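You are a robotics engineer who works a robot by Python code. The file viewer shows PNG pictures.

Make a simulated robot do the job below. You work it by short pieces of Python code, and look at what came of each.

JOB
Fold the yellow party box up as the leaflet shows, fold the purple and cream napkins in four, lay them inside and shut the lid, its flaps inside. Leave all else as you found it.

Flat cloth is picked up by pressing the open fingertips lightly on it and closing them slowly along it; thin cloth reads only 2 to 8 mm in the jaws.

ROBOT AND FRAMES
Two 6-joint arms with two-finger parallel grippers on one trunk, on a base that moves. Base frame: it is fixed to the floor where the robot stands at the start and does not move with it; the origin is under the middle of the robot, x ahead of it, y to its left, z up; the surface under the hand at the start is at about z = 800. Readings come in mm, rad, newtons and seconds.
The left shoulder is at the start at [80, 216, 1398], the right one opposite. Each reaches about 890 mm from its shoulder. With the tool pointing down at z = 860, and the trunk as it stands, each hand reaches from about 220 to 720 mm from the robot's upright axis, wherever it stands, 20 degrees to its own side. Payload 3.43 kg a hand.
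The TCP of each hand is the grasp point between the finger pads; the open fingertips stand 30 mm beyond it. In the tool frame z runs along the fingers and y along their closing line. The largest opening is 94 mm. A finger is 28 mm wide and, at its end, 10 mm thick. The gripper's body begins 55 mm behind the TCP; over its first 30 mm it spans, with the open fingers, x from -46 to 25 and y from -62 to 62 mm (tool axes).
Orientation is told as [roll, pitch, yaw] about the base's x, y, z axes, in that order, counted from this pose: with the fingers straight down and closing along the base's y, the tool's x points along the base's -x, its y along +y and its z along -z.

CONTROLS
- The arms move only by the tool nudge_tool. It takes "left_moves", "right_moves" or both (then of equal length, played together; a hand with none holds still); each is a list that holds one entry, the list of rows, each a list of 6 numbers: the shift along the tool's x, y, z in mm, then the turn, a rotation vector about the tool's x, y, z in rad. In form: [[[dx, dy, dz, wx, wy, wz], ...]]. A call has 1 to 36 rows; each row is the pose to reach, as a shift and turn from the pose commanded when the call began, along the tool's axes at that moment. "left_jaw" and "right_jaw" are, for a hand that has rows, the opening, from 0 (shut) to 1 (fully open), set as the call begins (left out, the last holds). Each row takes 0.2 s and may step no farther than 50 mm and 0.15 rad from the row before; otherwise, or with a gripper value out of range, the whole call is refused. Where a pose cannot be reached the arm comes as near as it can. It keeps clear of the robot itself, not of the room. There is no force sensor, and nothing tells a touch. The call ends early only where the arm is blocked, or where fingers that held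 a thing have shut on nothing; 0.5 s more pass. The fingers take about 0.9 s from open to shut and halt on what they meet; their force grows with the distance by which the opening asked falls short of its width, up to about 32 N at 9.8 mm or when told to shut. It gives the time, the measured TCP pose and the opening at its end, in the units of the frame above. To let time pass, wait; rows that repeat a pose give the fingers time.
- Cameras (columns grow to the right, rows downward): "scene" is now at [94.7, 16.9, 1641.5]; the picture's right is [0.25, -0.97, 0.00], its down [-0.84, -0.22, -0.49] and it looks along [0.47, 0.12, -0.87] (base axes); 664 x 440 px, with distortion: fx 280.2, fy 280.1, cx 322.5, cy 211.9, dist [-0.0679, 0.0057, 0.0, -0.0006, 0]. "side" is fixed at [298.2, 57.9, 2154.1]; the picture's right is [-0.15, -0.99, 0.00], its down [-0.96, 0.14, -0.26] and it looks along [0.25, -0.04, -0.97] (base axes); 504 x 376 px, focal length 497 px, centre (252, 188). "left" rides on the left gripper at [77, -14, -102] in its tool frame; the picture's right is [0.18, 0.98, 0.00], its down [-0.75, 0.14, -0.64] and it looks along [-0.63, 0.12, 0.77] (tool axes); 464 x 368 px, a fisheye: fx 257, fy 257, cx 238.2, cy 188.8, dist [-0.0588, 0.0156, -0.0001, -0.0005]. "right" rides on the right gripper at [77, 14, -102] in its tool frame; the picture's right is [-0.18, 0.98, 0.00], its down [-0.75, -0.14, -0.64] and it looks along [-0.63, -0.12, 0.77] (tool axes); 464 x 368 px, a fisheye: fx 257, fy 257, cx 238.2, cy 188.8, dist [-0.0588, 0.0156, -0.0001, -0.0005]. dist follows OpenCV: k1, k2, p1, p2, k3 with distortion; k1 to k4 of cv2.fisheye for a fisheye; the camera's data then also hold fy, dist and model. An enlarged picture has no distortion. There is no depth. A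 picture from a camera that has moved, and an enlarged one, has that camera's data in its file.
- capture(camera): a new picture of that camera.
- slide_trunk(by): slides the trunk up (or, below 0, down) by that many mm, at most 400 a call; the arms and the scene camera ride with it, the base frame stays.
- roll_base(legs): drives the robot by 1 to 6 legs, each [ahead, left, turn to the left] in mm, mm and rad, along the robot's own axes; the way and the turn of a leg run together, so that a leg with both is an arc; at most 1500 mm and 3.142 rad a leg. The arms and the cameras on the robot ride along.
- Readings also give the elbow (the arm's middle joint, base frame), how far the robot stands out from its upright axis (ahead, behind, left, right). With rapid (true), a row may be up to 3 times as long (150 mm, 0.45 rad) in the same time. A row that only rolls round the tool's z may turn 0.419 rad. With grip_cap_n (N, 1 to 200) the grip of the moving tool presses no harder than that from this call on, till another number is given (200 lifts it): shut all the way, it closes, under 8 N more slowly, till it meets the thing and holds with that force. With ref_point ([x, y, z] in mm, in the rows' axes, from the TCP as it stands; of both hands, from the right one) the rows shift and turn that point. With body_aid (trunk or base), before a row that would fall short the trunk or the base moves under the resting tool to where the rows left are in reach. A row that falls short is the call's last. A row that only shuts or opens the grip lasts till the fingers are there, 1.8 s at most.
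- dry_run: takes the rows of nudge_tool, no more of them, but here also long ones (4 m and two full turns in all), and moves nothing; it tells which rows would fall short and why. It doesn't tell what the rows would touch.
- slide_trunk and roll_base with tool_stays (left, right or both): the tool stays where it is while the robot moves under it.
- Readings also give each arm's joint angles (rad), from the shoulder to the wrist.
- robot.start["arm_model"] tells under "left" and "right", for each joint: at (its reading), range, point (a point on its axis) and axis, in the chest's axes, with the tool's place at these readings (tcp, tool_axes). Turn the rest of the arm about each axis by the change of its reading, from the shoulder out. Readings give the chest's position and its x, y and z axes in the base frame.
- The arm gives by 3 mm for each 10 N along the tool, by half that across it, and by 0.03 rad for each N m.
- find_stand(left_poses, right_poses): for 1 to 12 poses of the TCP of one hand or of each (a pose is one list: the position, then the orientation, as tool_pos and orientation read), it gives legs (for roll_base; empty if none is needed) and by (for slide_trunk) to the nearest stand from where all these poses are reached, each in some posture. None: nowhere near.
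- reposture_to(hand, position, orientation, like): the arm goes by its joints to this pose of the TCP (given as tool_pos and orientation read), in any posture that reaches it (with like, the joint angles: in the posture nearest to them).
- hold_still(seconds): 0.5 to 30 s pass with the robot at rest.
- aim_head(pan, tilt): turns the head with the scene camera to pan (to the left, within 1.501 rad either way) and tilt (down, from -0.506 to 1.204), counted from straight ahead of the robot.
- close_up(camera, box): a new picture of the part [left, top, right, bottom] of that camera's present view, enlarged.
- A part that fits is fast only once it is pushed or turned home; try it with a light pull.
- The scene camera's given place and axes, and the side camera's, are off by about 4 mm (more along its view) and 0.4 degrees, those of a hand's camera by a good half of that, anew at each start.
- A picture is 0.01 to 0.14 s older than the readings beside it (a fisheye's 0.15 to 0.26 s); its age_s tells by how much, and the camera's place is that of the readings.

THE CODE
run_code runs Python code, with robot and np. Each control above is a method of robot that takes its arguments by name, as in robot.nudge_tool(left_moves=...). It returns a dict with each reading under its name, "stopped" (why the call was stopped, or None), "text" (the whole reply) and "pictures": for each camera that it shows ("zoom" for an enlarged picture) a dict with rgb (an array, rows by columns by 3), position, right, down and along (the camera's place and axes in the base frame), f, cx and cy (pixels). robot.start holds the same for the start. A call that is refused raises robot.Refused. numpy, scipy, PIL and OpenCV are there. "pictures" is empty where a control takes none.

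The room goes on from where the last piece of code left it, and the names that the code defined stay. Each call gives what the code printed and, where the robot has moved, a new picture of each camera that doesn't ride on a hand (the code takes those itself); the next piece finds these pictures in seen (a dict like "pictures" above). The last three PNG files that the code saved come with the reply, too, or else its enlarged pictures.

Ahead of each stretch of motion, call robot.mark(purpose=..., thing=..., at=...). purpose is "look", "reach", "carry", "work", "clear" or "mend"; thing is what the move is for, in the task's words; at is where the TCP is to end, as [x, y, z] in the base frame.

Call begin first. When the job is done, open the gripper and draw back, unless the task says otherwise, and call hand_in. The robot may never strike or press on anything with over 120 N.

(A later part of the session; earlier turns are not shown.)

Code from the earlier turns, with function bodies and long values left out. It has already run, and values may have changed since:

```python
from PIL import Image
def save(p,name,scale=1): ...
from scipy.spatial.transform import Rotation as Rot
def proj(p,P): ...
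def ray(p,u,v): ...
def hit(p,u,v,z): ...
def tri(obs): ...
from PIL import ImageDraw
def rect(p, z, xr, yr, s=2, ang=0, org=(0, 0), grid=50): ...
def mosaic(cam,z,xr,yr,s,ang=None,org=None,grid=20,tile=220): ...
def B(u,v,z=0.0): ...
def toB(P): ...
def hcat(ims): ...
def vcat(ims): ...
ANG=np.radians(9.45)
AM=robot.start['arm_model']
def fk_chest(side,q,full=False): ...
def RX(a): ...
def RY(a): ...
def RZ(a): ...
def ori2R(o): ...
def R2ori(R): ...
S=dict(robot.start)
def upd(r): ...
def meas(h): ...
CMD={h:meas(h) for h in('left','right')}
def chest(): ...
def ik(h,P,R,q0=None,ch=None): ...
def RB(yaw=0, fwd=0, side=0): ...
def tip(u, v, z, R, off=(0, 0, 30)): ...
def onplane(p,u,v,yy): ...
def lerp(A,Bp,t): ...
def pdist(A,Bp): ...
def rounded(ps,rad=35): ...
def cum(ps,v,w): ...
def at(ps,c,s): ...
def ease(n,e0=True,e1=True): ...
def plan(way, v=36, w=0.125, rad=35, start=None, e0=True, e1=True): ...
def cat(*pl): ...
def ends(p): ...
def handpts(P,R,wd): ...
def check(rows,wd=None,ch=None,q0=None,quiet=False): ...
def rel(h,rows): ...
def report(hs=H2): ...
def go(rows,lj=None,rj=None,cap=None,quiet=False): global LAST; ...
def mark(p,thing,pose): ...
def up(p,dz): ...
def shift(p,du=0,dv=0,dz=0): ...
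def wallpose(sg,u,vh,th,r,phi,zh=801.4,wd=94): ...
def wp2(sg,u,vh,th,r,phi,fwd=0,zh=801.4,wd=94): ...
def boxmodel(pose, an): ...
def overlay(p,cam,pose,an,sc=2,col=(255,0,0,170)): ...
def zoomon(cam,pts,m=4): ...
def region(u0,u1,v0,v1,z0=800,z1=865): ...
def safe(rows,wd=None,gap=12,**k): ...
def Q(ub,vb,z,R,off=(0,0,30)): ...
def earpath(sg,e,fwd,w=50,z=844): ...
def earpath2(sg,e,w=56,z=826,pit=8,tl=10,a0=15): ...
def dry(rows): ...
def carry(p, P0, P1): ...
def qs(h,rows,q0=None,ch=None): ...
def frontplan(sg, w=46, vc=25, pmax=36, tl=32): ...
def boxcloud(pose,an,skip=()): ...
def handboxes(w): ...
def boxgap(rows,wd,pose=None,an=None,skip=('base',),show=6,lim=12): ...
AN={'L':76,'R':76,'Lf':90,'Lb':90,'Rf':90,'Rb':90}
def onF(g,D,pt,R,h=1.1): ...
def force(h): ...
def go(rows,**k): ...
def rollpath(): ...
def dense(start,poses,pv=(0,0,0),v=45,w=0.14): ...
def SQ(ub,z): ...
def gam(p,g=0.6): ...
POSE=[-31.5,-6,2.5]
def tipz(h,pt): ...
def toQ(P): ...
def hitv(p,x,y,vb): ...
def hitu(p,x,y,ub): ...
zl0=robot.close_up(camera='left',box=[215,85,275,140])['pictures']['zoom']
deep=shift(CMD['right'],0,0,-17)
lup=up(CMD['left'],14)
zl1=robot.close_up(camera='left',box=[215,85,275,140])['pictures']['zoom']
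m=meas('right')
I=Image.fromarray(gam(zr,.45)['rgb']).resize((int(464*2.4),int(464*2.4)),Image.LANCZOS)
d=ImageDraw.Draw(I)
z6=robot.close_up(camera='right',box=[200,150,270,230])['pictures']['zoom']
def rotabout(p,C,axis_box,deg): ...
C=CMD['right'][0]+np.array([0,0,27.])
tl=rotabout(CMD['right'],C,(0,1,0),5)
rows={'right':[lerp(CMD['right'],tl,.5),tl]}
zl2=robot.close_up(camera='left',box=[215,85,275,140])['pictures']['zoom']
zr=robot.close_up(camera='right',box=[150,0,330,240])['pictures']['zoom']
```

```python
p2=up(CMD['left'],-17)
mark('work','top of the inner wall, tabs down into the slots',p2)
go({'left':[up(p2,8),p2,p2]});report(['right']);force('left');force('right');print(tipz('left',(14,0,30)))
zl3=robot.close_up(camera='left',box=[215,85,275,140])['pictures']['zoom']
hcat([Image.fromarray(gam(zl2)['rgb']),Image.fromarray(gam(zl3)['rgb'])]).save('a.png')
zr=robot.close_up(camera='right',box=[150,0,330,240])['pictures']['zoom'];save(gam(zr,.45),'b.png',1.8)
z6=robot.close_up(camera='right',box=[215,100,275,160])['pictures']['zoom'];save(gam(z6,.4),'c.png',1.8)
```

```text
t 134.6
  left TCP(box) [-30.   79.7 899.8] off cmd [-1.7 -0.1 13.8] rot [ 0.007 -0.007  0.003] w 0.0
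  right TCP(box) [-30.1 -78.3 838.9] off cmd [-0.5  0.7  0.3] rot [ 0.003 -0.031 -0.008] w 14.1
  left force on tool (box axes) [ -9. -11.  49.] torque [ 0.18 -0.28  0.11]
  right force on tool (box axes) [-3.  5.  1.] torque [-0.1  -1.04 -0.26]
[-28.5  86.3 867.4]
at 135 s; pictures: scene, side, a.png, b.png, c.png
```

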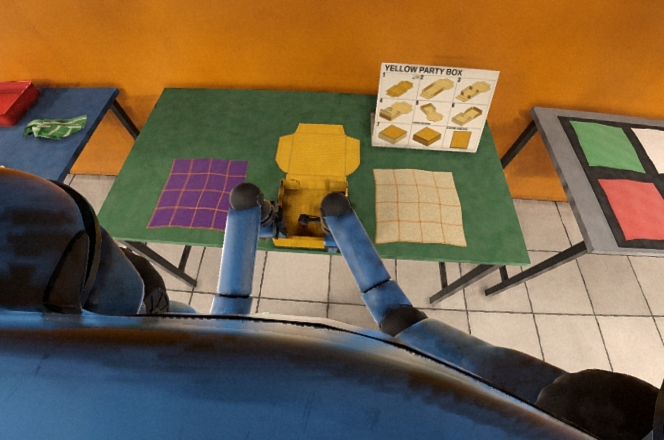

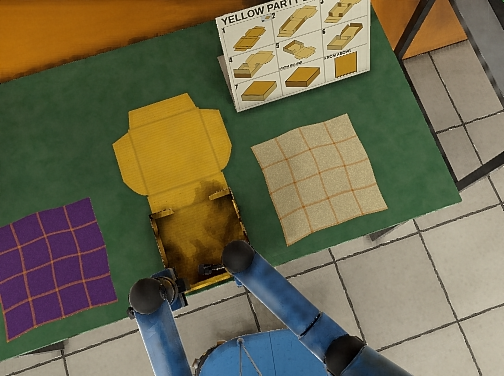

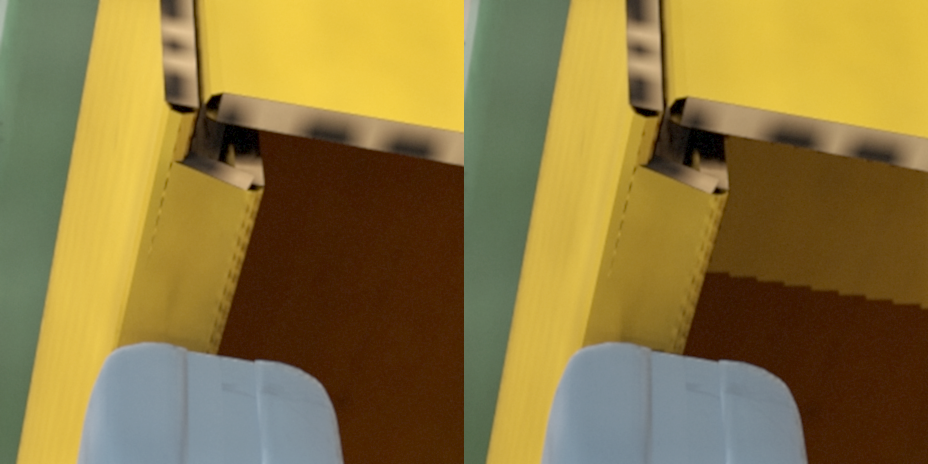

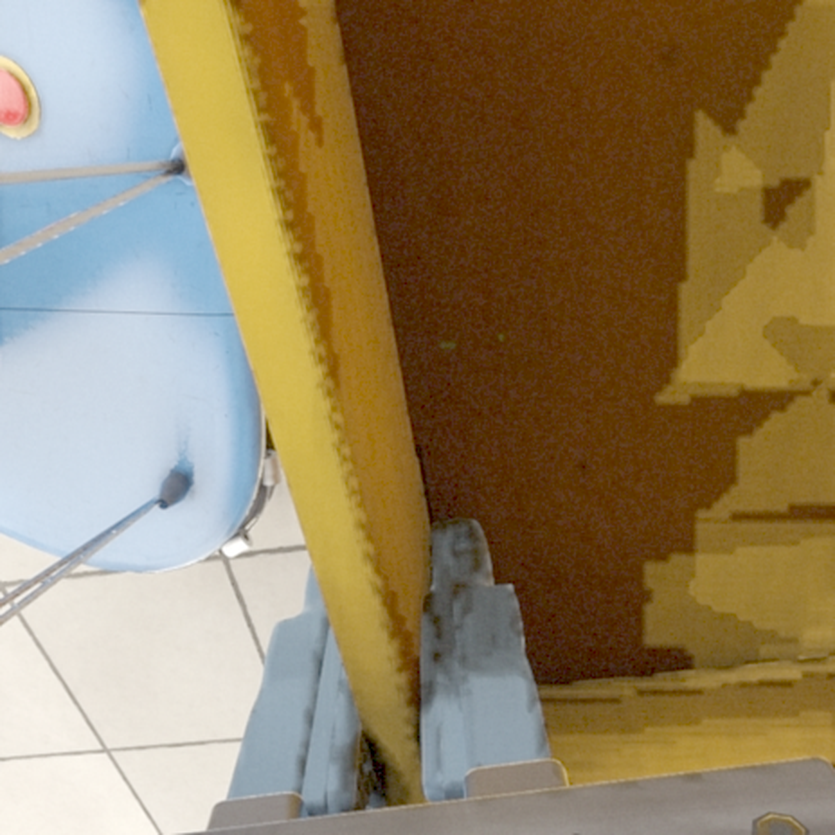

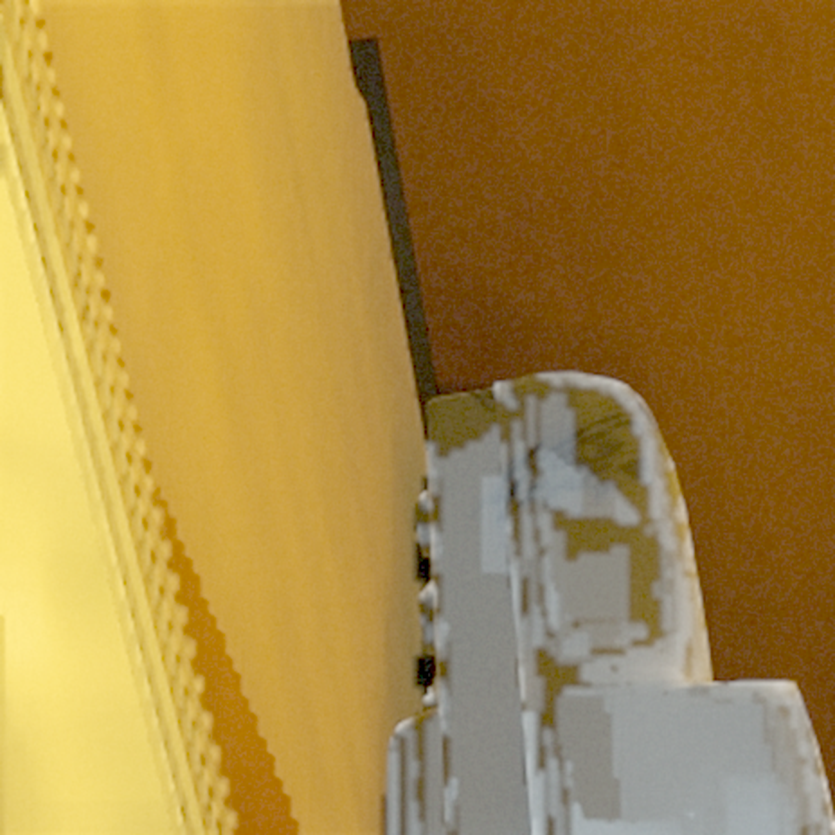

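```python
mark('clear','inner wall of the box',CMD['right'])
go({'right':[CMD['right']]},rj=38);report(['left']);force('left');force('right');print(tipz('left',(14,0,30)))
zl4=robot.close_up(camera='left',box=[215,85,275,140])['pictures']['zoom']
hcat([Image.fromarray(gam(zl3)['rgb']),Image.fromarray(gam(zl4)['rgb'])]).save('a.png')
zr=robot.close_up(camera='right',box=[150,0,330,240])['pictures']['zoom'];save(gam(zr,.45),'b.png',1.8)
z6=robot.close_up(camera='right',box=[205,100,285,180])['pictures']['zoom'];save(gam(z6,.4),'c.png',1.8)
```

```text
t 136.4
  right TCP(box) [-29.9 -79.2 839.4] off cmd [-0.3 -0.3  0.8] rot [-0.001 -0.008  0.001] w 38.2
  left TCP(box) [-29.6  79.4 898.8] off cmd [-1.2 -0.5 12.8] rot [ 0.007 -0.007  0.003] w 0.0
  left force on tool (box axes) [ -6. -13.  46.] torque [ 0.18 -0.28  0.11]
  right force on tool (box axes) [-2. -2.  3.] torque [-0.1  -0.24  0.04]
[-28.   86.  866.4]
at 136 s; pictures: scene, side, a.png, b.png, c.png
```

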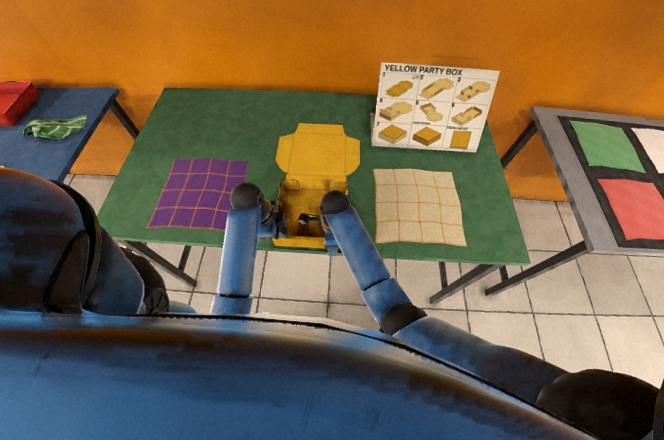

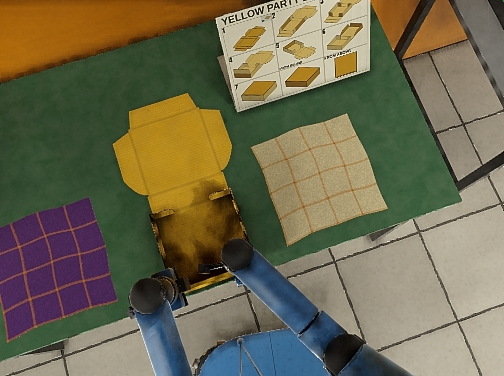

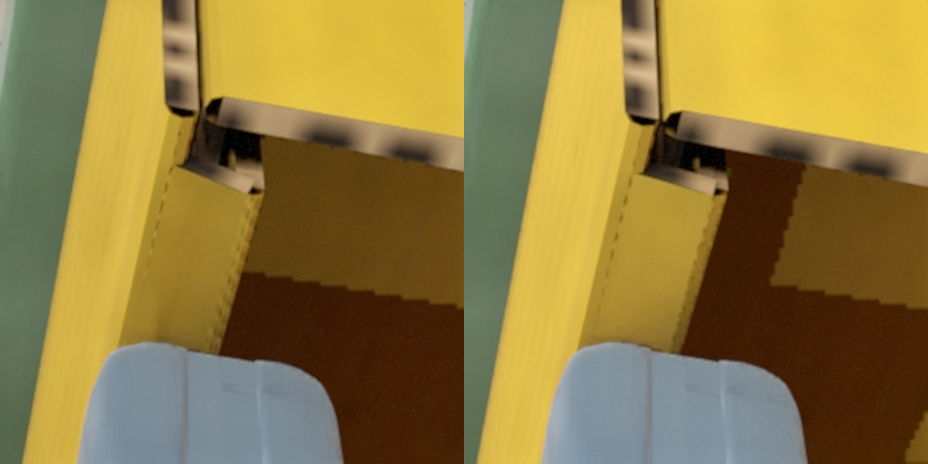

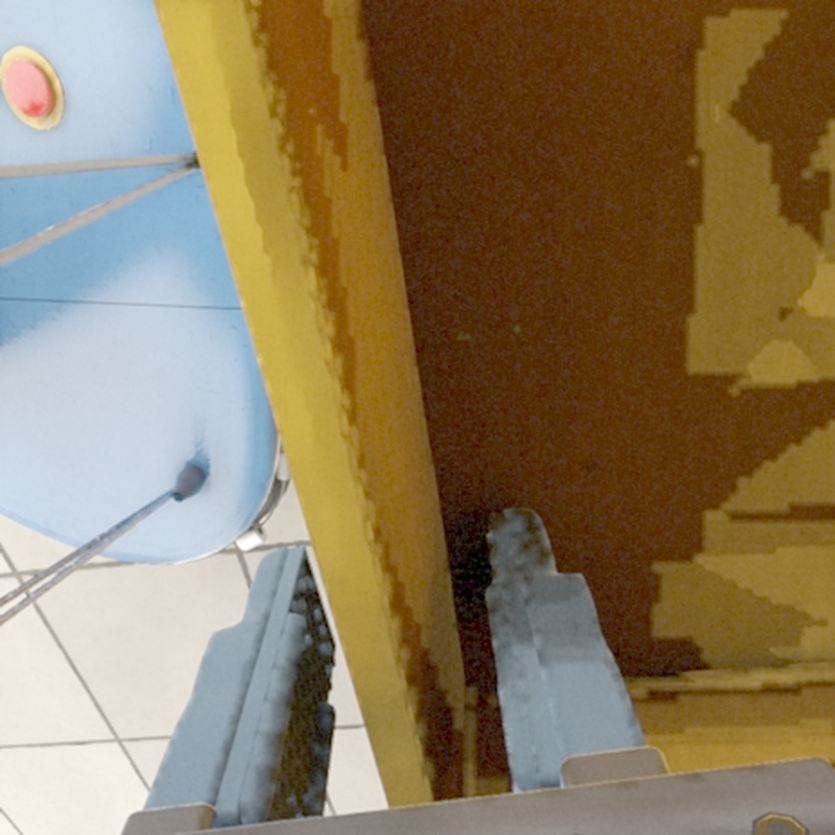

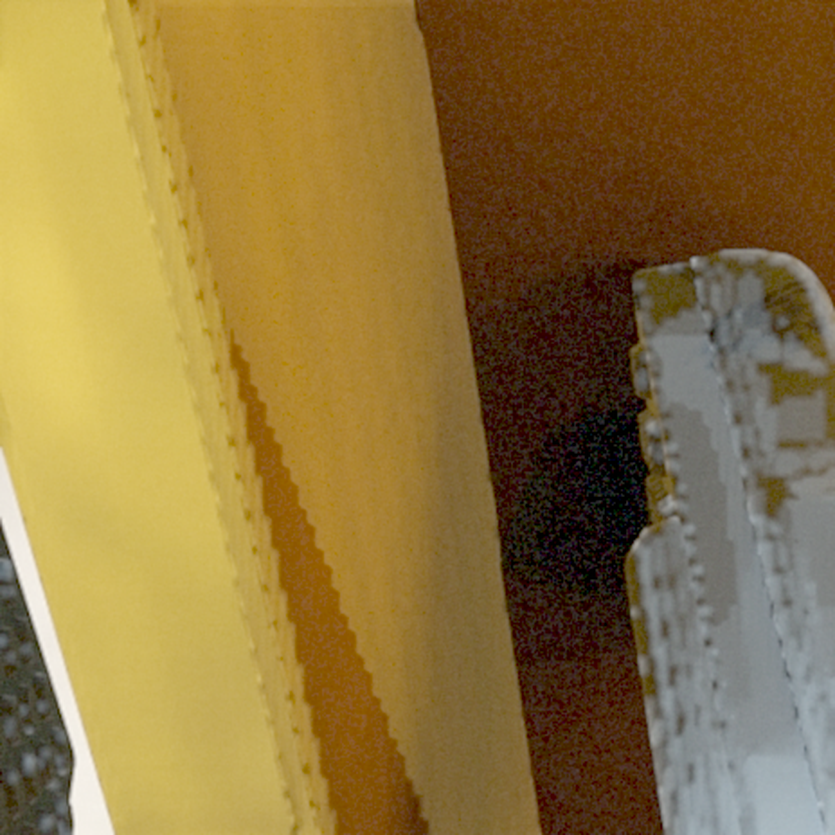

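```python
z7=robot.close_up(camera='right',box=[225,85,265,125])['pictures']['zoom'];save(gam(z7,.45),'a.png',2)
print(toQ(z7['position']),z7['f'])
def edgex(p,rows,x0,x1):
    g=p['rgb'][...,:2].astype(float).sum(2);out=[]
    for y in rows:
        s=g[max(0,y-1):y+2,x0:x1].mean(0);d=np.convolve(s,[1,1,0,-1,-1],'same');i=np.argmin(d[4:-4])+4
        w=np.clip(-d[i-3:i+4],0,None);out.append((x0+i+(w*np.arange(-3,4)).sum()/w.sum(),y))
    return np.array(out)
E=edgex(z7,range(10,460,15),150,400)
print(np.array([toQ(hit(z7,x,y,802.5))[:2] for x,y in E]).round(2).tolist())
z8=robot.close_up(camera='right',box=[225,155,280,215])['pictures']['zoom'];save(gam(z8,.45),'b.png',2)
```

```text
[ 21.11954031   4.14015989 940.1       ] 1731.0
[[4.72, -32.27], [4.71, -33.34], [4.67, -34.42], [4.66, -35.52], [4.63, -36.62], [4.62, -37.74], [4.6, -38.87], [4.58, -40.01], [4.56, -41.17], [4.53, -42.33], [4.53, -43.52], [4.51, -44.71], [4.48, -45.92], [4.43, -47.13], [4.65, -48.4], [4.65, -49.65], [4.64, -50.92], [4.62, -52.19], [4.59, -53.48], [4.58, -54.79], [4.55, -56.11], [4.54, -57.45], [4.51, -58.8], [4.49, -60.17], [4.48, -61.56], [4.44, -62.96], [4.44, -64.38], [4.39, -65.82], [4.39, -67.27], [4.34, -68.74]]
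at 136 s; pictures: a.png, b.png
```

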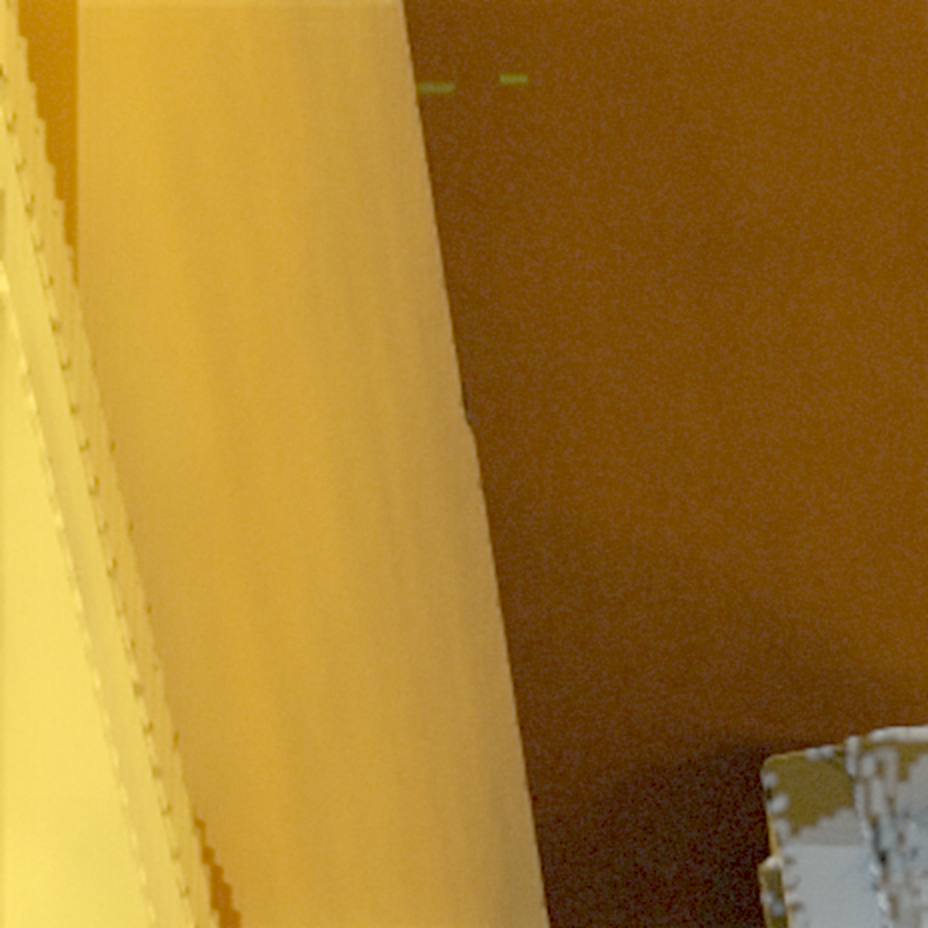

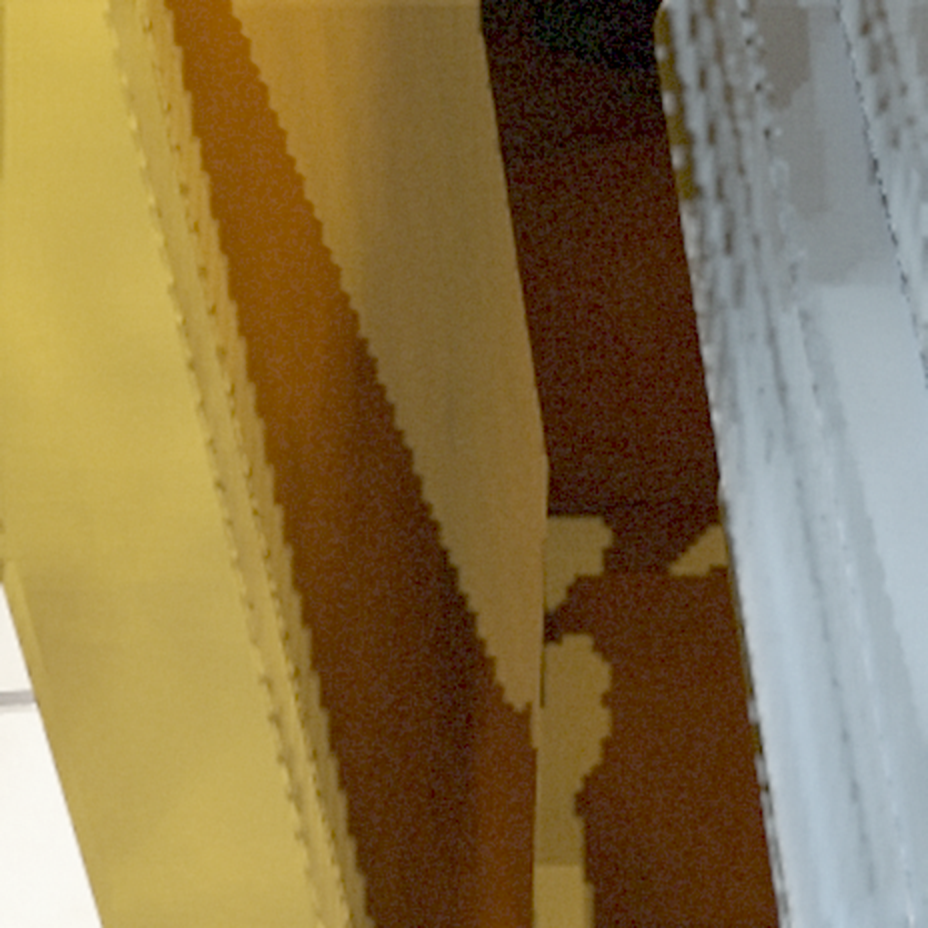

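```python
p3=up(CMD['left'],19)
mark('clear','top of the inner wall',p3)
go({'left':[up(p3,-12),up(p3,-6),p3]});report(['right']);force('right')
zl5=robot.close_up(camera='left',box=[215,85,275,140])['pictures']['zoom']
hcat([Image.fromarray(gam(zl4)['rgb']),Image.fromarray(gam(zl5)['rgb'])]).save('a.png')
zr=robot.close_up(camera='right',box=[150,0,330,240])['pictures']['zoom'];save(gam(zr,.45),'b.png',1.8)
z7=robot.close_up(camera='right',box=[225,85,265,125])['pictures']['zoom'];save(gam(z7,.45),'c.png',1.5)
E=edgex(z7,range(10,460,15),150,400)
print(np.array([toQ(hit(z7,x,y,802.5))[:2] for x,y in E]).round(2).tolist())
```

```text
t 137.4
  left TCP(box) [-29.2  79.8 906. ] off cmd [-0.9 -0.1  1. ] rot [ 0.002 -0.001  0.003] w 0.0
  right TCP(box) [-27.8 -78.1 838.8] off cmd [1.8 0.9 0.2] rot [-0.002 -0.006  0.001] w 38.2
  right force on tool (box axes) [12.  5.  0.] torque [-0.1  -0.18  0.04]
[[4.05, -30.62], [4.04, -31.69], [4.04, -32.77], [3.98, -33.85], [4.0, -34.96], [3.94, -36.07], [3.95, -37.2], [3.92, -38.34], [3.9, -39.49], [3.88, -40.65], [3.88, -41.83], [3.84, -43.02], [3.82, -44.23], [3.8, -45.44], [3.74, -46.67], [4.03, -47.96], [4.04, -49.22], [4.02, -50.5], [3.97, -51.78], [3.98, -53.09], [3.91, -54.4], [3.94, -55.74], [3.9, -57.09], [3.88, -58.46], [3.87, -59.84], [3.83, -61.24], [3.82, -62.66], [3.79, -64.09], [3.77, -65.54], [3.72, -67.01]]
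at 137 s; pictures: scene, side, a.png, b.png, c.png
```

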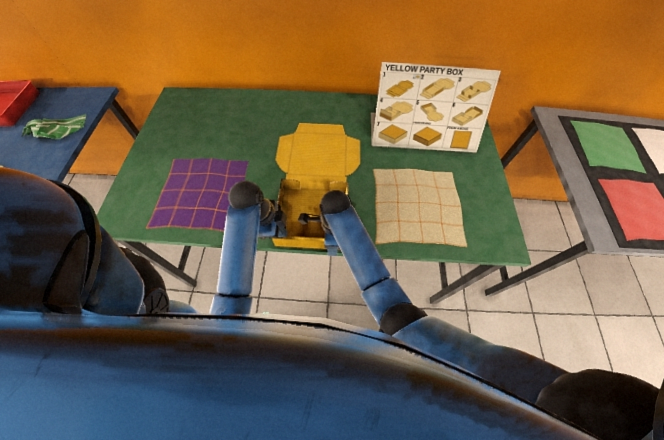

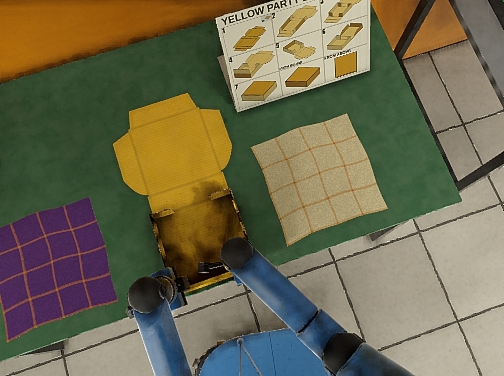

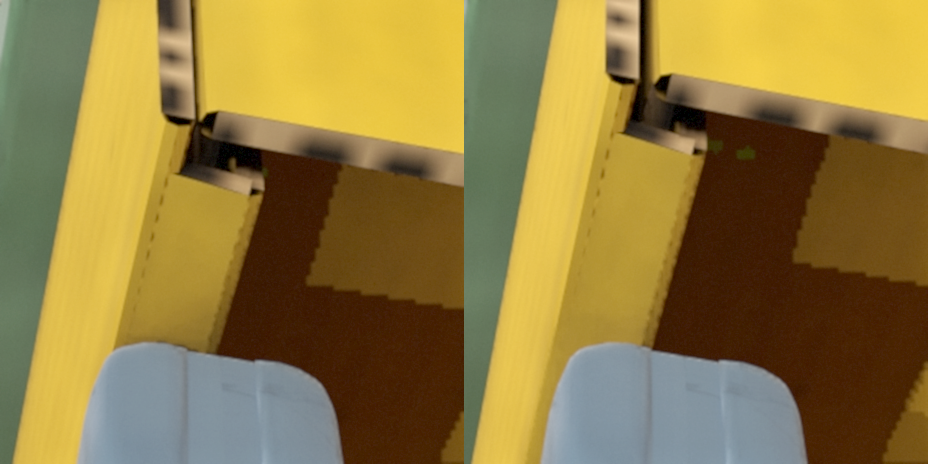

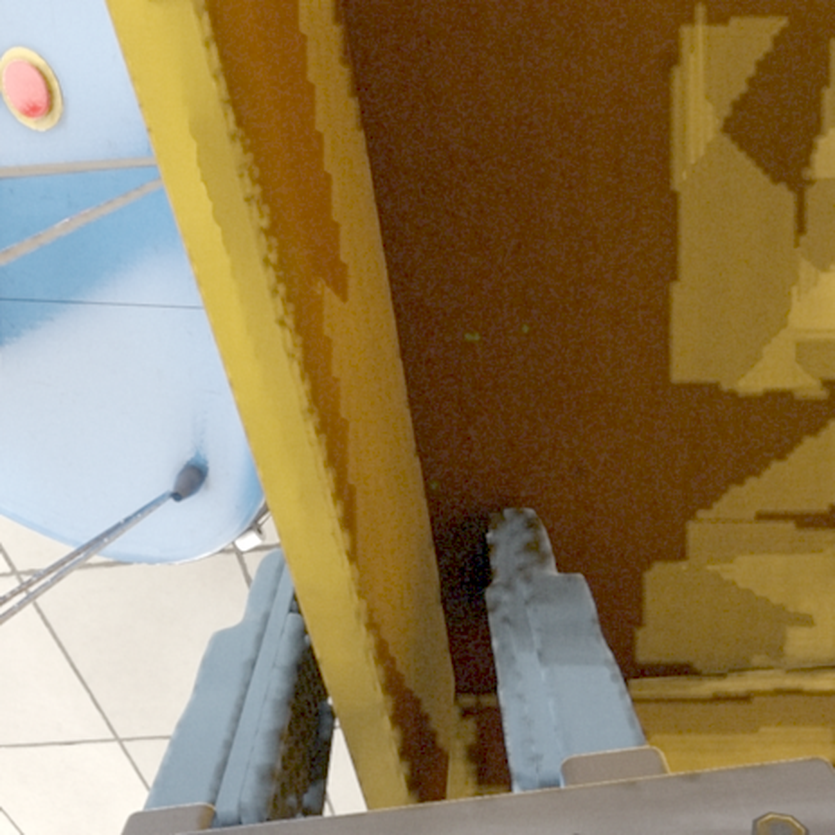

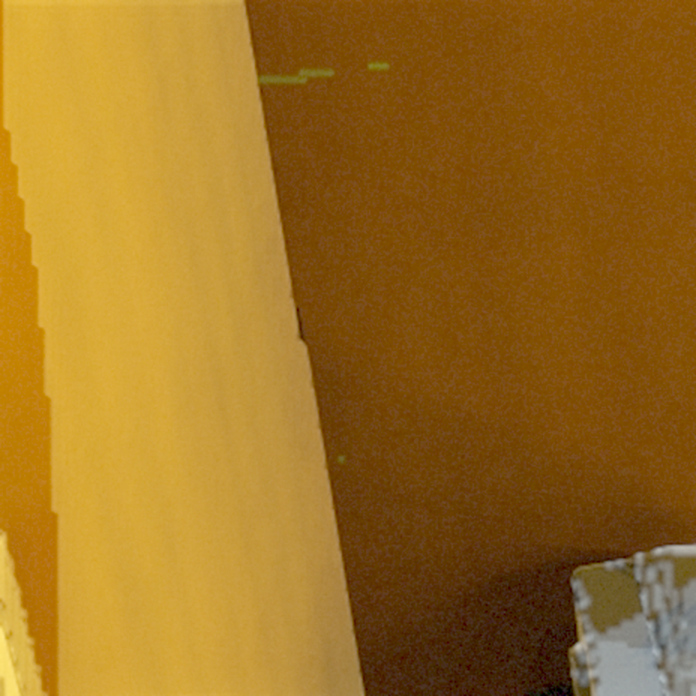

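```python
p4=shift(CMD['left'],-2,0,-25)
mark('work','top of the inner wall, tabs home',p4)
go({'left':[up(p4,16),up(p4,6),p4]});force('left');print(tipz('left',(14,0,30)))
zl6=robot.close_up(camera='left',box=[215,85,275,140])['pictures']['zoom']
hcat([Image.fromarray(gam(zl5)['rgb']),Image.fromarray(gam(zl6)['rgb'])]).save('a.png')
z7=robot.close_up(camera='right',box=[225,85,265,125])['pictures']['zoom'];save(gam(z7,.45),'c.png',1.5)
E=edgex(z7,range(10,460,15),150,400)
print(np.array([toQ(hit(z7,x,y,802.5))[:2] for x,y in E]).round(2).tolist())
zr=robot.close_up(camera='right',box=[150,0,330,240])['pictures']['zoom'];save(gam(zr,.45),'b.png',1.8)
```

```text
t 138.5
  left TCP(box) [-29.8  79.6 898. ] off cmd [ 0.5 -0.3 18. ] rot [ 0.011 -0.017  0.004] w 0.0
  left force on tool (box axes) [  6. -16.  64.] torque [ 0.24 -0.64  0.13]
[-27.9  86.3 865.6]
[[4.61, -31.38], [4.57, -32.45], [4.56, -33.53], [4.54, -34.62], [4.53, -35.73], [4.49, -36.84], [4.48, -37.96], [4.45, -39.1], [4.44, -40.26], [4.42, -41.42], [4.4, -42.6], [4.38, -43.79], [4.36, -44.99], [4.34, -46.21], [4.43, -47.45], [4.4, -48.7], [4.42, -49.96], [4.4, -51.24], [4.37, -52.52], [4.34, -53.82], [4.33, -55.14], [4.32, -56.48], [4.29, -57.83], [4.25, -59.19], [4.24, -60.58], [4.22, -61.97], [4.19, -63.39], [4.16, -64.82], [4.15, -66.27], [4.11, -67.74]]
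at 139 s; pictures: scene, side, a.png, c.png, b.png
```

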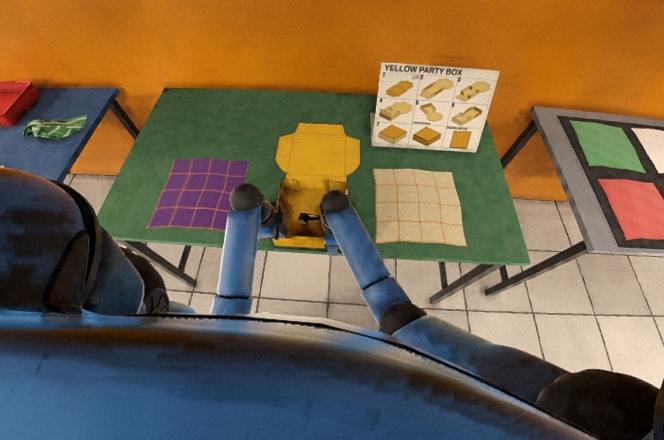

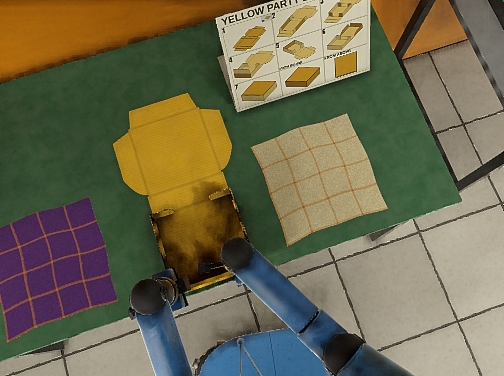

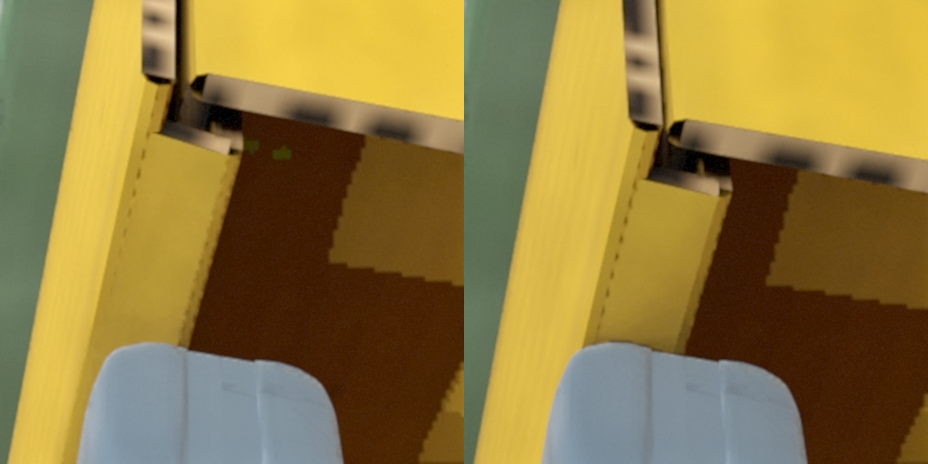

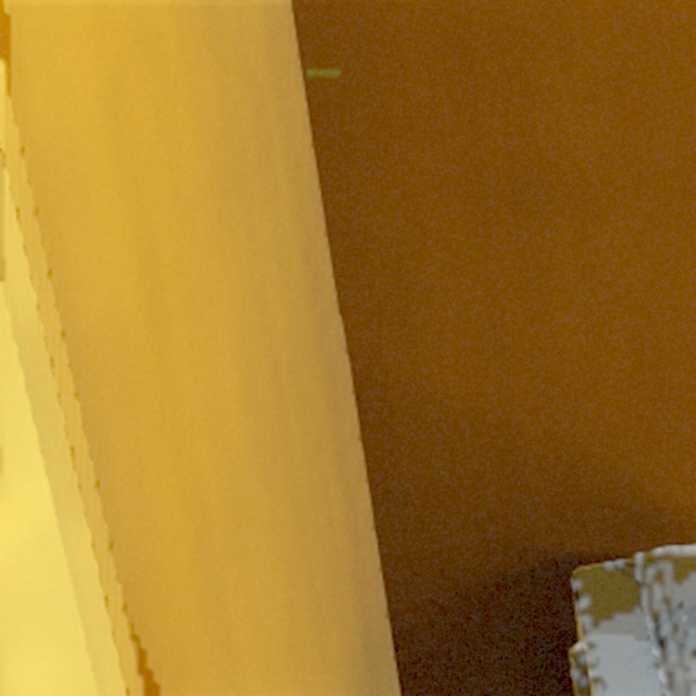

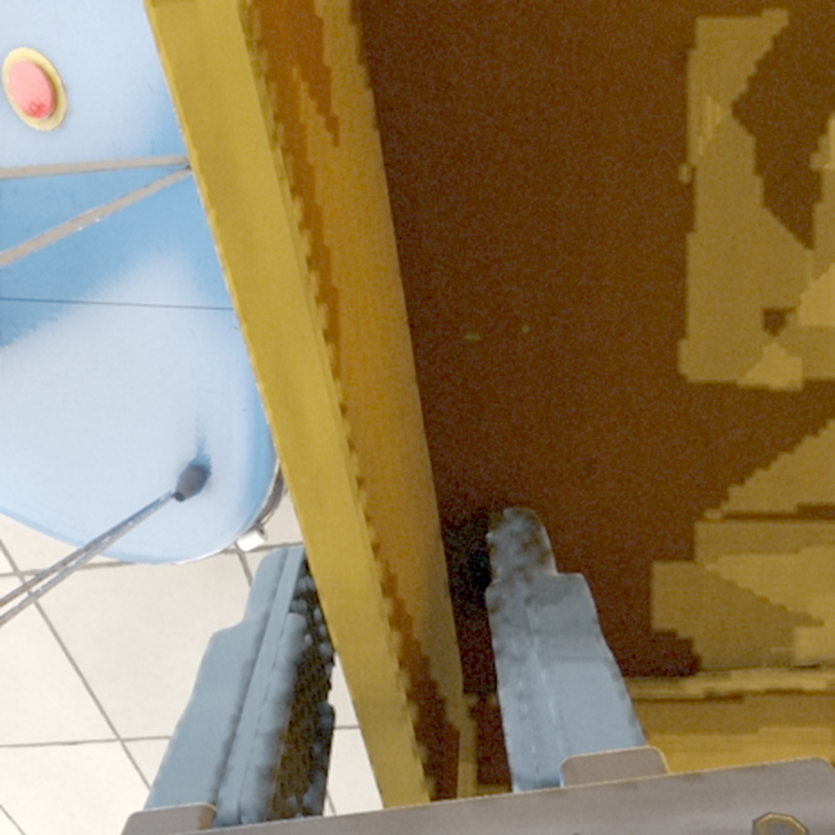

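```python
p5=up(CMD['left'],30)
mark('clear','top of the inner wall',p5)
go({'left':[up(p5,-16),p5]})
zl7=robot.close_up(camera='left',box=[215,80,275,135])['pictures']['zoom']
hcat([Image.fromarray(gam(zl6)['rgb']),Image.fromarray(gam(zl7)['rgb'])]).save('a.png')
z7=robot.close_up(camera='right',box=[225,85,265,125])['pictures']['zoom']
E=edgex(z7,range(10,460,15),150,400)
print(np.array([toQ(hit(z7,x,y,802.5))[:2] for x,y in E]).round(2).tolist())
zs2=zoomon('side',region(-60,560,-200,200,800,865));overlay(zs2,'side',POSE,AN,2).save('b.png')
print(AN)
```

```text
t 140.0
  left TCP(box) [-30.6  80.2 910.1] off cmd [-0.3  0.3  0.1] rot [0.001 0.001 0.002] w 0.0
[[3.94, -30.4], [3.91, -31.46], [3.87, -32.54], [3.86, -33.62], [3.84, -34.72], [3.81, -35.83], [3.81, -36.96], [3.75, -38.09], [3.78, -39.24], [3.74, -40.4], [3.73, -41.57], [3.7, -42.76], [3.69, -43.96], [3.66, -45.17], [3.62, -46.39], [3.77, -47.66], [3.78, -48.92], [3.71, -50.18], [3.74, -51.47], [3.68, -52.77], [3.7, -54.09], [3.67, -55.42], [3.66, -56.76], [3.64, -58.12], [3.59, -59.5], [3.59, -60.9], [3.55, -62.3], [3.54, -63.74], [3.51, -65.18], [3.48, -66.64]]
{'L': 86, 'R': 86, 'Lf': 92, 'Lb': 90, 'Rf': 92, 'Rb': 90, 'F': 88, 'F2': 88, 'F3': 94}
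at 140 s; pictures: scene, side, a.png, b.png
```

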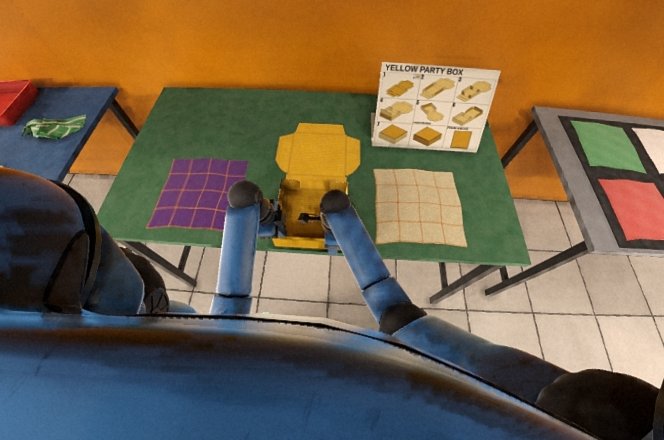

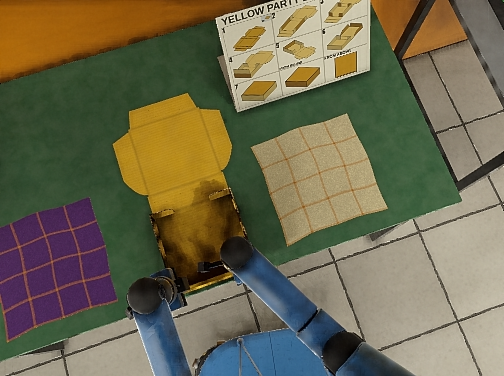

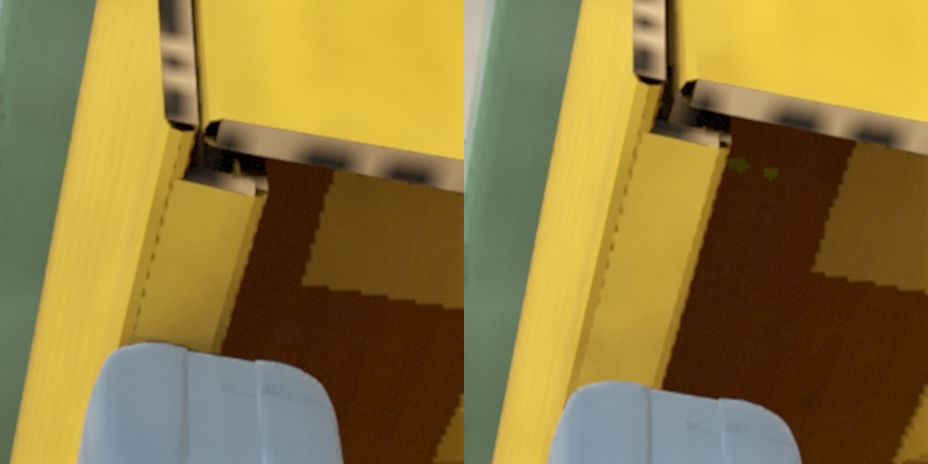

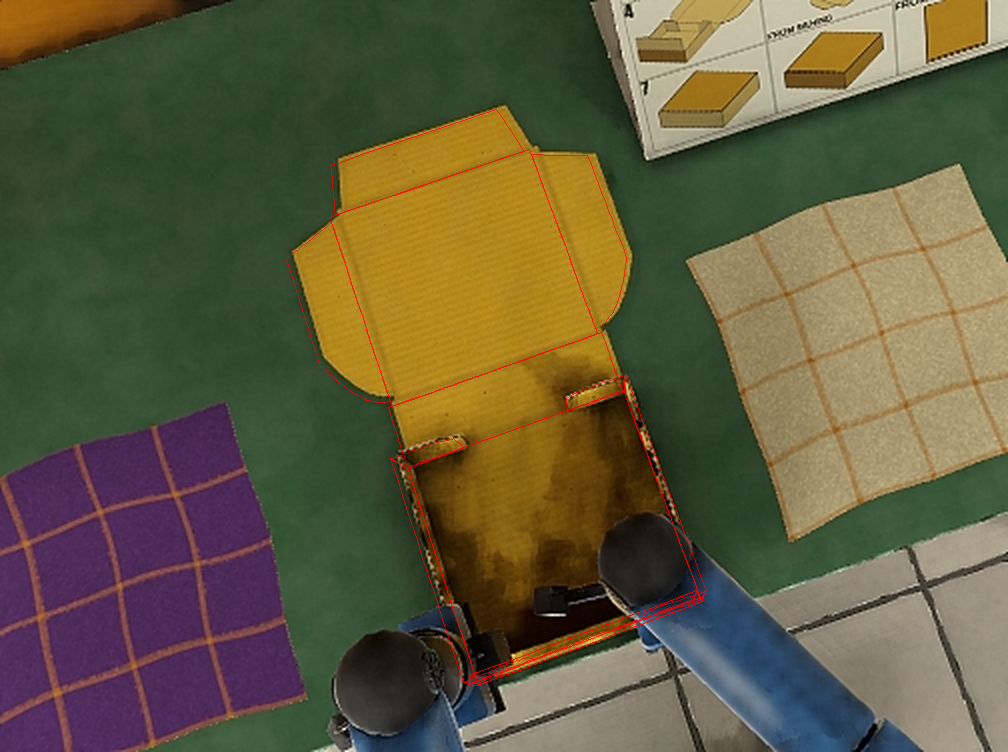

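```python
print(LAST['text'])
print({k:(v if not isinstance(v,str) else '') for k,v in S.items()})
print(AM['left'])
POSE=[-33.0,-6.5,1.9];AN.update(L=90,R=90,F=88.5,F2=90,F3=90,Lf=90,Rf=90)
overlay(zs2,'side',POSE,AN,2).save('b.png')
zc=zoomon('scene',region(-60,560,-200,200,800,865));overlay(zc,'scene',POSE,AN,1.6).save('a.png')
zz=robot.close_up(camera='side',box=[130,250,400,376])['pictures']['zoom'];save(zz,'c.png',2)
```

```text
ft_elbow': [69.0, 214.0, 1034.0], 'right_tool_pos': [425.8, 65.6, 838.2], 'right_orientation': [-0.087, -0.003, -1.361], 'right_width': 38.2, 'right_joint angles': [-0.667, 0.3, 0.0, 1.323, 0.037, -1.703, 2.032], 'right_elbow': [192.0, -127.0, 1063.0], 'trunk travel left (down, up)': [-729.0, 111.0], 'robot x, y, heading': [0.2, -1.8, 0.002], 'stands out': [500.0, 330.0, 340.0, 310.0], 'chest position': [0.4, 0.2, 1397.8], 'chest axes': [[1.0, 0.0, -0.0002], [0.0, 1.0, -0.0002], [0.0002, 0.0002, 1.0]], 'head pan, tilt': [0.255, 1.061], 'pictures': {'scene': {'position': array([  94.7,   16.9, 1641.5]), 'right': array([ 0.2519, -0.9678,  0.    ]), 'down': array([-0.8448, -0.2199, -0.4878]), 'along': array([ 0.4721,  0.1228, -0.8729]), 'f': 280.2, 'cx': 322.5, 'cy': 211.9, 'fy': 280.1, 'dist': array([-0.0679,  0.0057,  0.    , -0.0006,  0.    ]), 'model': 'radial', 'age_s': 0.044, 'rgb': array([[[195, 115,  41],
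        [194, 115,  38],
        [194, 114,  36],
        ...,
        [160,  89,  21],
        [160,  88,  20],
        [162,  90,  22]],

       [[192, 114,  37],
        [190, 111,  34],
        [191, 111,  33],
        ...,
        [159,  86,  19],
        [161,  88,  20],
        [161,  89,  21]],

       [[190, 116,  35],
        [192, 114,  35],
        [192, 113,  34],
        ...,
        [163,  89,  20],
        [161,  88,  18],
        [157,  84,  15]],

       ...,

       [[ 74, 118, 158],
        [ 68, 112, 153],
        [ 68, 110, 152],
        ...,
        [ 29,  25,  25],
        [ 29,  25,  26],
        [ 24,  18,  18]],

       [[ 77, 122, 161],
        [ 72, 116, 158],
        [ 70, 112, 154],
        ...,
        [ 28,  26,  24],
        [ 27,  25,  25],
        [ 33,  30,  30]],

       [[ 74, 120, 159],
        [ 71, 116, 157],
        [ 73, 117, 158],
        ...,
        [ 25,  23,  21],
        [ 29,  26,  26],
        [ 32,  32,  31]]], shape=(440, 664, 3), dtype=uint8)}, 'right': {'position': array([ 478.1,  -13.2, 1090. ]), 'right': array([ 0.1829,  0.9831, -0.0004]), 'down': array([ 0.7528, -0.1398,  0.6432]), 'along': array([ 0.6324, -0.118 , -0.7657]), 'f': 257.0, 'cx': 238.2, 'cy': 188.8, 'fy': 257.0, 'dist': array([-0.0588,  0.0156, -0.0001, -0.0005]), 'model': 'fisheye', 'age_s': 0.167, 'rgb': array([[[0, 0, 0],
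        [0, 0, 0],
        [0, 0, 0],
        ...,
        [1, 0, 2],
        [0, 0, 2],
        [2, 2, 4]],

       [[2, 1, 1],
        [1, 1, 2],
        [0, 0, 0],
        ...,
        [0, 0, 1],
        [0, 0, 0],
        [1, 1, 1]],

       [[3, 2, 3],
        [0, 0, 1],
        [0, 0, 0],
        ...,
        [1, 0, 1],
        [2, 1, 0],
        [2, 1, 0]],

       ...,

       [[0, 2, 0],
        [1, 1, 0],
        [1, 0, 1],
        ...,
        [0, 1, 1],
        [0, 0, 0],
        [0, 0, 0]],

       [[3, 3, 3],
        [3, 2, 1],
        [0, 0, 1],
        ...,
        [1, 1, 1],
        [0, 0, 0],
        [0, 0, 0]],

       [[1, 1, 2],
        [0, 0, 1],
        [0, 1, 1],
        ...,
        [0, 1, 0],
        [0, 0, 0],
        [1, 0, 1]]], shape=(368, 464, 3), dtype=uint8)}, 'left': {'position': array([ 388. ,  422.8, 1043.2]), 'right': array([-0.1834,  0.983 , -0.001 ]), 'down': array([0.754 , 0.1413, 0.6415]), 'along': array([ 0.6308,  0.1168, -0.7671]), 'f': 257.0, 'cx': 238.2, 'cy': 188.8, 'fy': 257.0, 'dist': array([-0.0588,  0.0156, -0.0001, -0.0005]), 'model': 'fisheye', 'age_s': 0.247, 'rgb': array([[[0, 1, 0],
        [1, 1, 0],
        [2, 2, 2],
        ...,
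        [1, 1, 1],
        [0, 0, 0],
        [1, 0, 0]],

       [[0, 1, 0],
        [0, 1, 1],
        [0, 0, 0],
        ...,
        [1, 1, 2],
        [0, 0, 0],
        [0, 0, 0]],

       [[1, 2, 1],
        [0, 1, 0],
        [0, 0, 0],
        ...,
        [0, 0, 0],
        [0, 0, 0],
        [0, 0, 0]],

       ...,

       [[0, 0, 0],
        [0, 0, 0],
        [0, 0, 0],
        ...,
        [0, 0, 1],
        [0, 0, 0],
        [0, 1, 1]],

       [[2, 1, 1],
        [1, 0, 0],
        [1, 1, 1],
        ...,
        [0, 0, 1],
        [0, 0, 0],
        [1, 1, 0]],

       [[1, 1, 1],
        [0, 0, 0],
        [1, 1, 1],
        ...,
        [2, 3, 3],
        [1, 1, 1],
        [0, 0, 0]]], shape=(368, 464, 3), dtype=uint8)}, 'side': {'position': array([ 298.2,   57.9, 2154.1]), 'right': array([-0.1472, -0.9891,  0.    ]), 'down': array([-0.9559,  0.1422, -0.2568]), 'along': array([ 0.254 , -0.0378, -0.9665]), 'f': 497.1, 'cx': 252.0, 'cy': 188.0, 'age_s': 0.067, 'rgb': array([[[123,  66,   1],
        [128,  71,   5],
        [126,  69,   5],
        ...,
        [ 24,  32,  19],
        [ 39,  66,  36],
        [ 64, 110,  62]],

       [[133,  75,   9],
        [131,  74,   7],
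        [131,  72,   6],
        ...,
        [ 29,  33,  23],
        [ 20,  38,  15],
        [ 92, 128,  90]],

       [[135,  77,   9],
        [135,  76,   9],
        [135,  75,   8],
        ...,
        [ 38,  38,  30],
        [ 30,  39,  25],
        [  0,  17,   0]],

       ...,

       [[158, 151, 133],
        [158, 151, 133],
        [157, 150, 132],
        ...,
        [191, 183, 166],
        [193, 185, 168],
        [195, 188, 169]],

       [[157, 151, 132],
        [157, 152, 133],
        [157, 152, 133],
        ...,
        [194, 186, 167],
        [194, 186, 167],
        [194, 188, 167]],

       [[157, 150, 131],
        [156, 150, 132],
        [158, 153, 135],
        ...,
        [196, 188, 169],
        [192, 185, 166],
        [195, 188, 169]]], shape=(376, 504, 3), dtype=uint8)}}, 'arm_model': {'left': {'at': [0.52273, 0.28117, 0.0, 1.68005, 0.00035, -1.96105, -0.5229], 'range': [[-1.8675, 1.8675], [-1.15192, 2.16421], [0.0, 0.0], [0.03491, 2.56563], [-2.86234, 2.86234], [-2.00713, 2.00713], [-3.00197, 3.00197]], 'point': [[79.6, 215.5, 102.1], [79.7, 215.5, 0.2], [105.8, 230.6, -104.2], [197.7, 283.5, -337.7], [291.3, 337.4, -333.2], [464.3, 437.1, -251.0], [464.3, 437.1, -321.0]], 'axis': [[-0.0002, -0.0001, 1.0], [0.4993, -0.8665, 0.0], [0.0, 0.0, 0.0], [0.4993, -0.8665, 0.0], [-0.8012, -0.4617, -0.3808], [0.4992, -0.8665, 0.0003], [-0.0005, 0.0, 1.0]], 'slides': [False, False, False, False, False, False, False], 'tcp': [464.4, 437.1, -456.0], 'tool_axes': [[-1.0, 0.0002, -0.0005], [0.0002, 1.0, 0.0], [0.0005, 0.0, -1.0]]}, 'right': {'at': [-0.37717, 0.49655, 0.0, 1.4954, -0.00035, -1.98968, 0.37525], 'range': [[-1.8675, 1.8675], [-1.15192, 2.16421], [0.0, 0.0], [0.03491, 2.56563], [-2.86234, 2.86234], [-2.00713, 2.00713], [-3.00197, 3.00197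]], 'point': [[79.6, -215.8, 102.1], [79.7, -215.8, 0.2], [127.8, -196.7, -95.4], [270.5, -140.2, -300.8], [370.8, -100.4, -293.0], [554.0, -27.9, -204.7], [554.2, -27.8, -274.7]], 'axis': [[0.0002, 0.0001, -1.0], [0.3683, -0.9297, 0.0], [0.0, 0.0, 0.0], [0.3683, -0.9297, 0.0], [0.8484, 0.3361, 0.409], [0.3682, -0.9298, 0.0004], [0.0025, 0.0006, -1.0]], 'slides': [False, False, False, False, False, False, False], 'tcp': [554.5, -27.7, -409.7], 'tool_axes': [[-1.0, -0.0017, -0.0025], [-0.0017, 1.0, 0.0006], [0.0025, 0.0006, -1.0]]}}, "left joints allow a turn about the tool's z of": [1.571, -4.363], "right joints allow a turn about the tool's z of": [0.873, -4.887], 'right hand out of reach, approached as far as the arm can': ''}
{'at': [0.52273, 0.28117, 0.0, 1.68005, 0.00035, -1.96105, -0.5229], 'range': [[-1.8675, 1.8675], [-1.15192, 2.16421], [0.0, 0.0], [0.03491, 2.56563], [-2.86234, 2.86234], [-2.00713, 2.00713], [-3.00197, 3.00197]], 'point': [[79.6, 215.5, 102.1], [79.7, 215.5, 0.2], [105.8, 230.6, -104.2], [197.7, 283.5, -337.7], [291.3, 337.4, -333.2], [464.3, 437.1, -251.0], [464.3, 437.1, -321.0]], 'axis': [[-0.0002, -0.0001, 1.0], [0.4993, -0.8665, 0.0], [0.0, 0.0, 0.0], [0.4993, -0.8665, 0.0], [-0.8012, -0.4617, -0.3808], [0.4992, -0.8665, 0.0003], [-0.0005, 0.0, 1.0]], 'slides': [False, False, False, False, False, False, False], 'tcp': [464.4, 437.1, -456.0], 'tool_axes': [[-1.0, 0.0002, -0.0005], [0.0002, 1.0, 0.0], [0.0005, 0.0, -1.0]]}
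at 140 s; pictures: b.png, a.png, c.png
```

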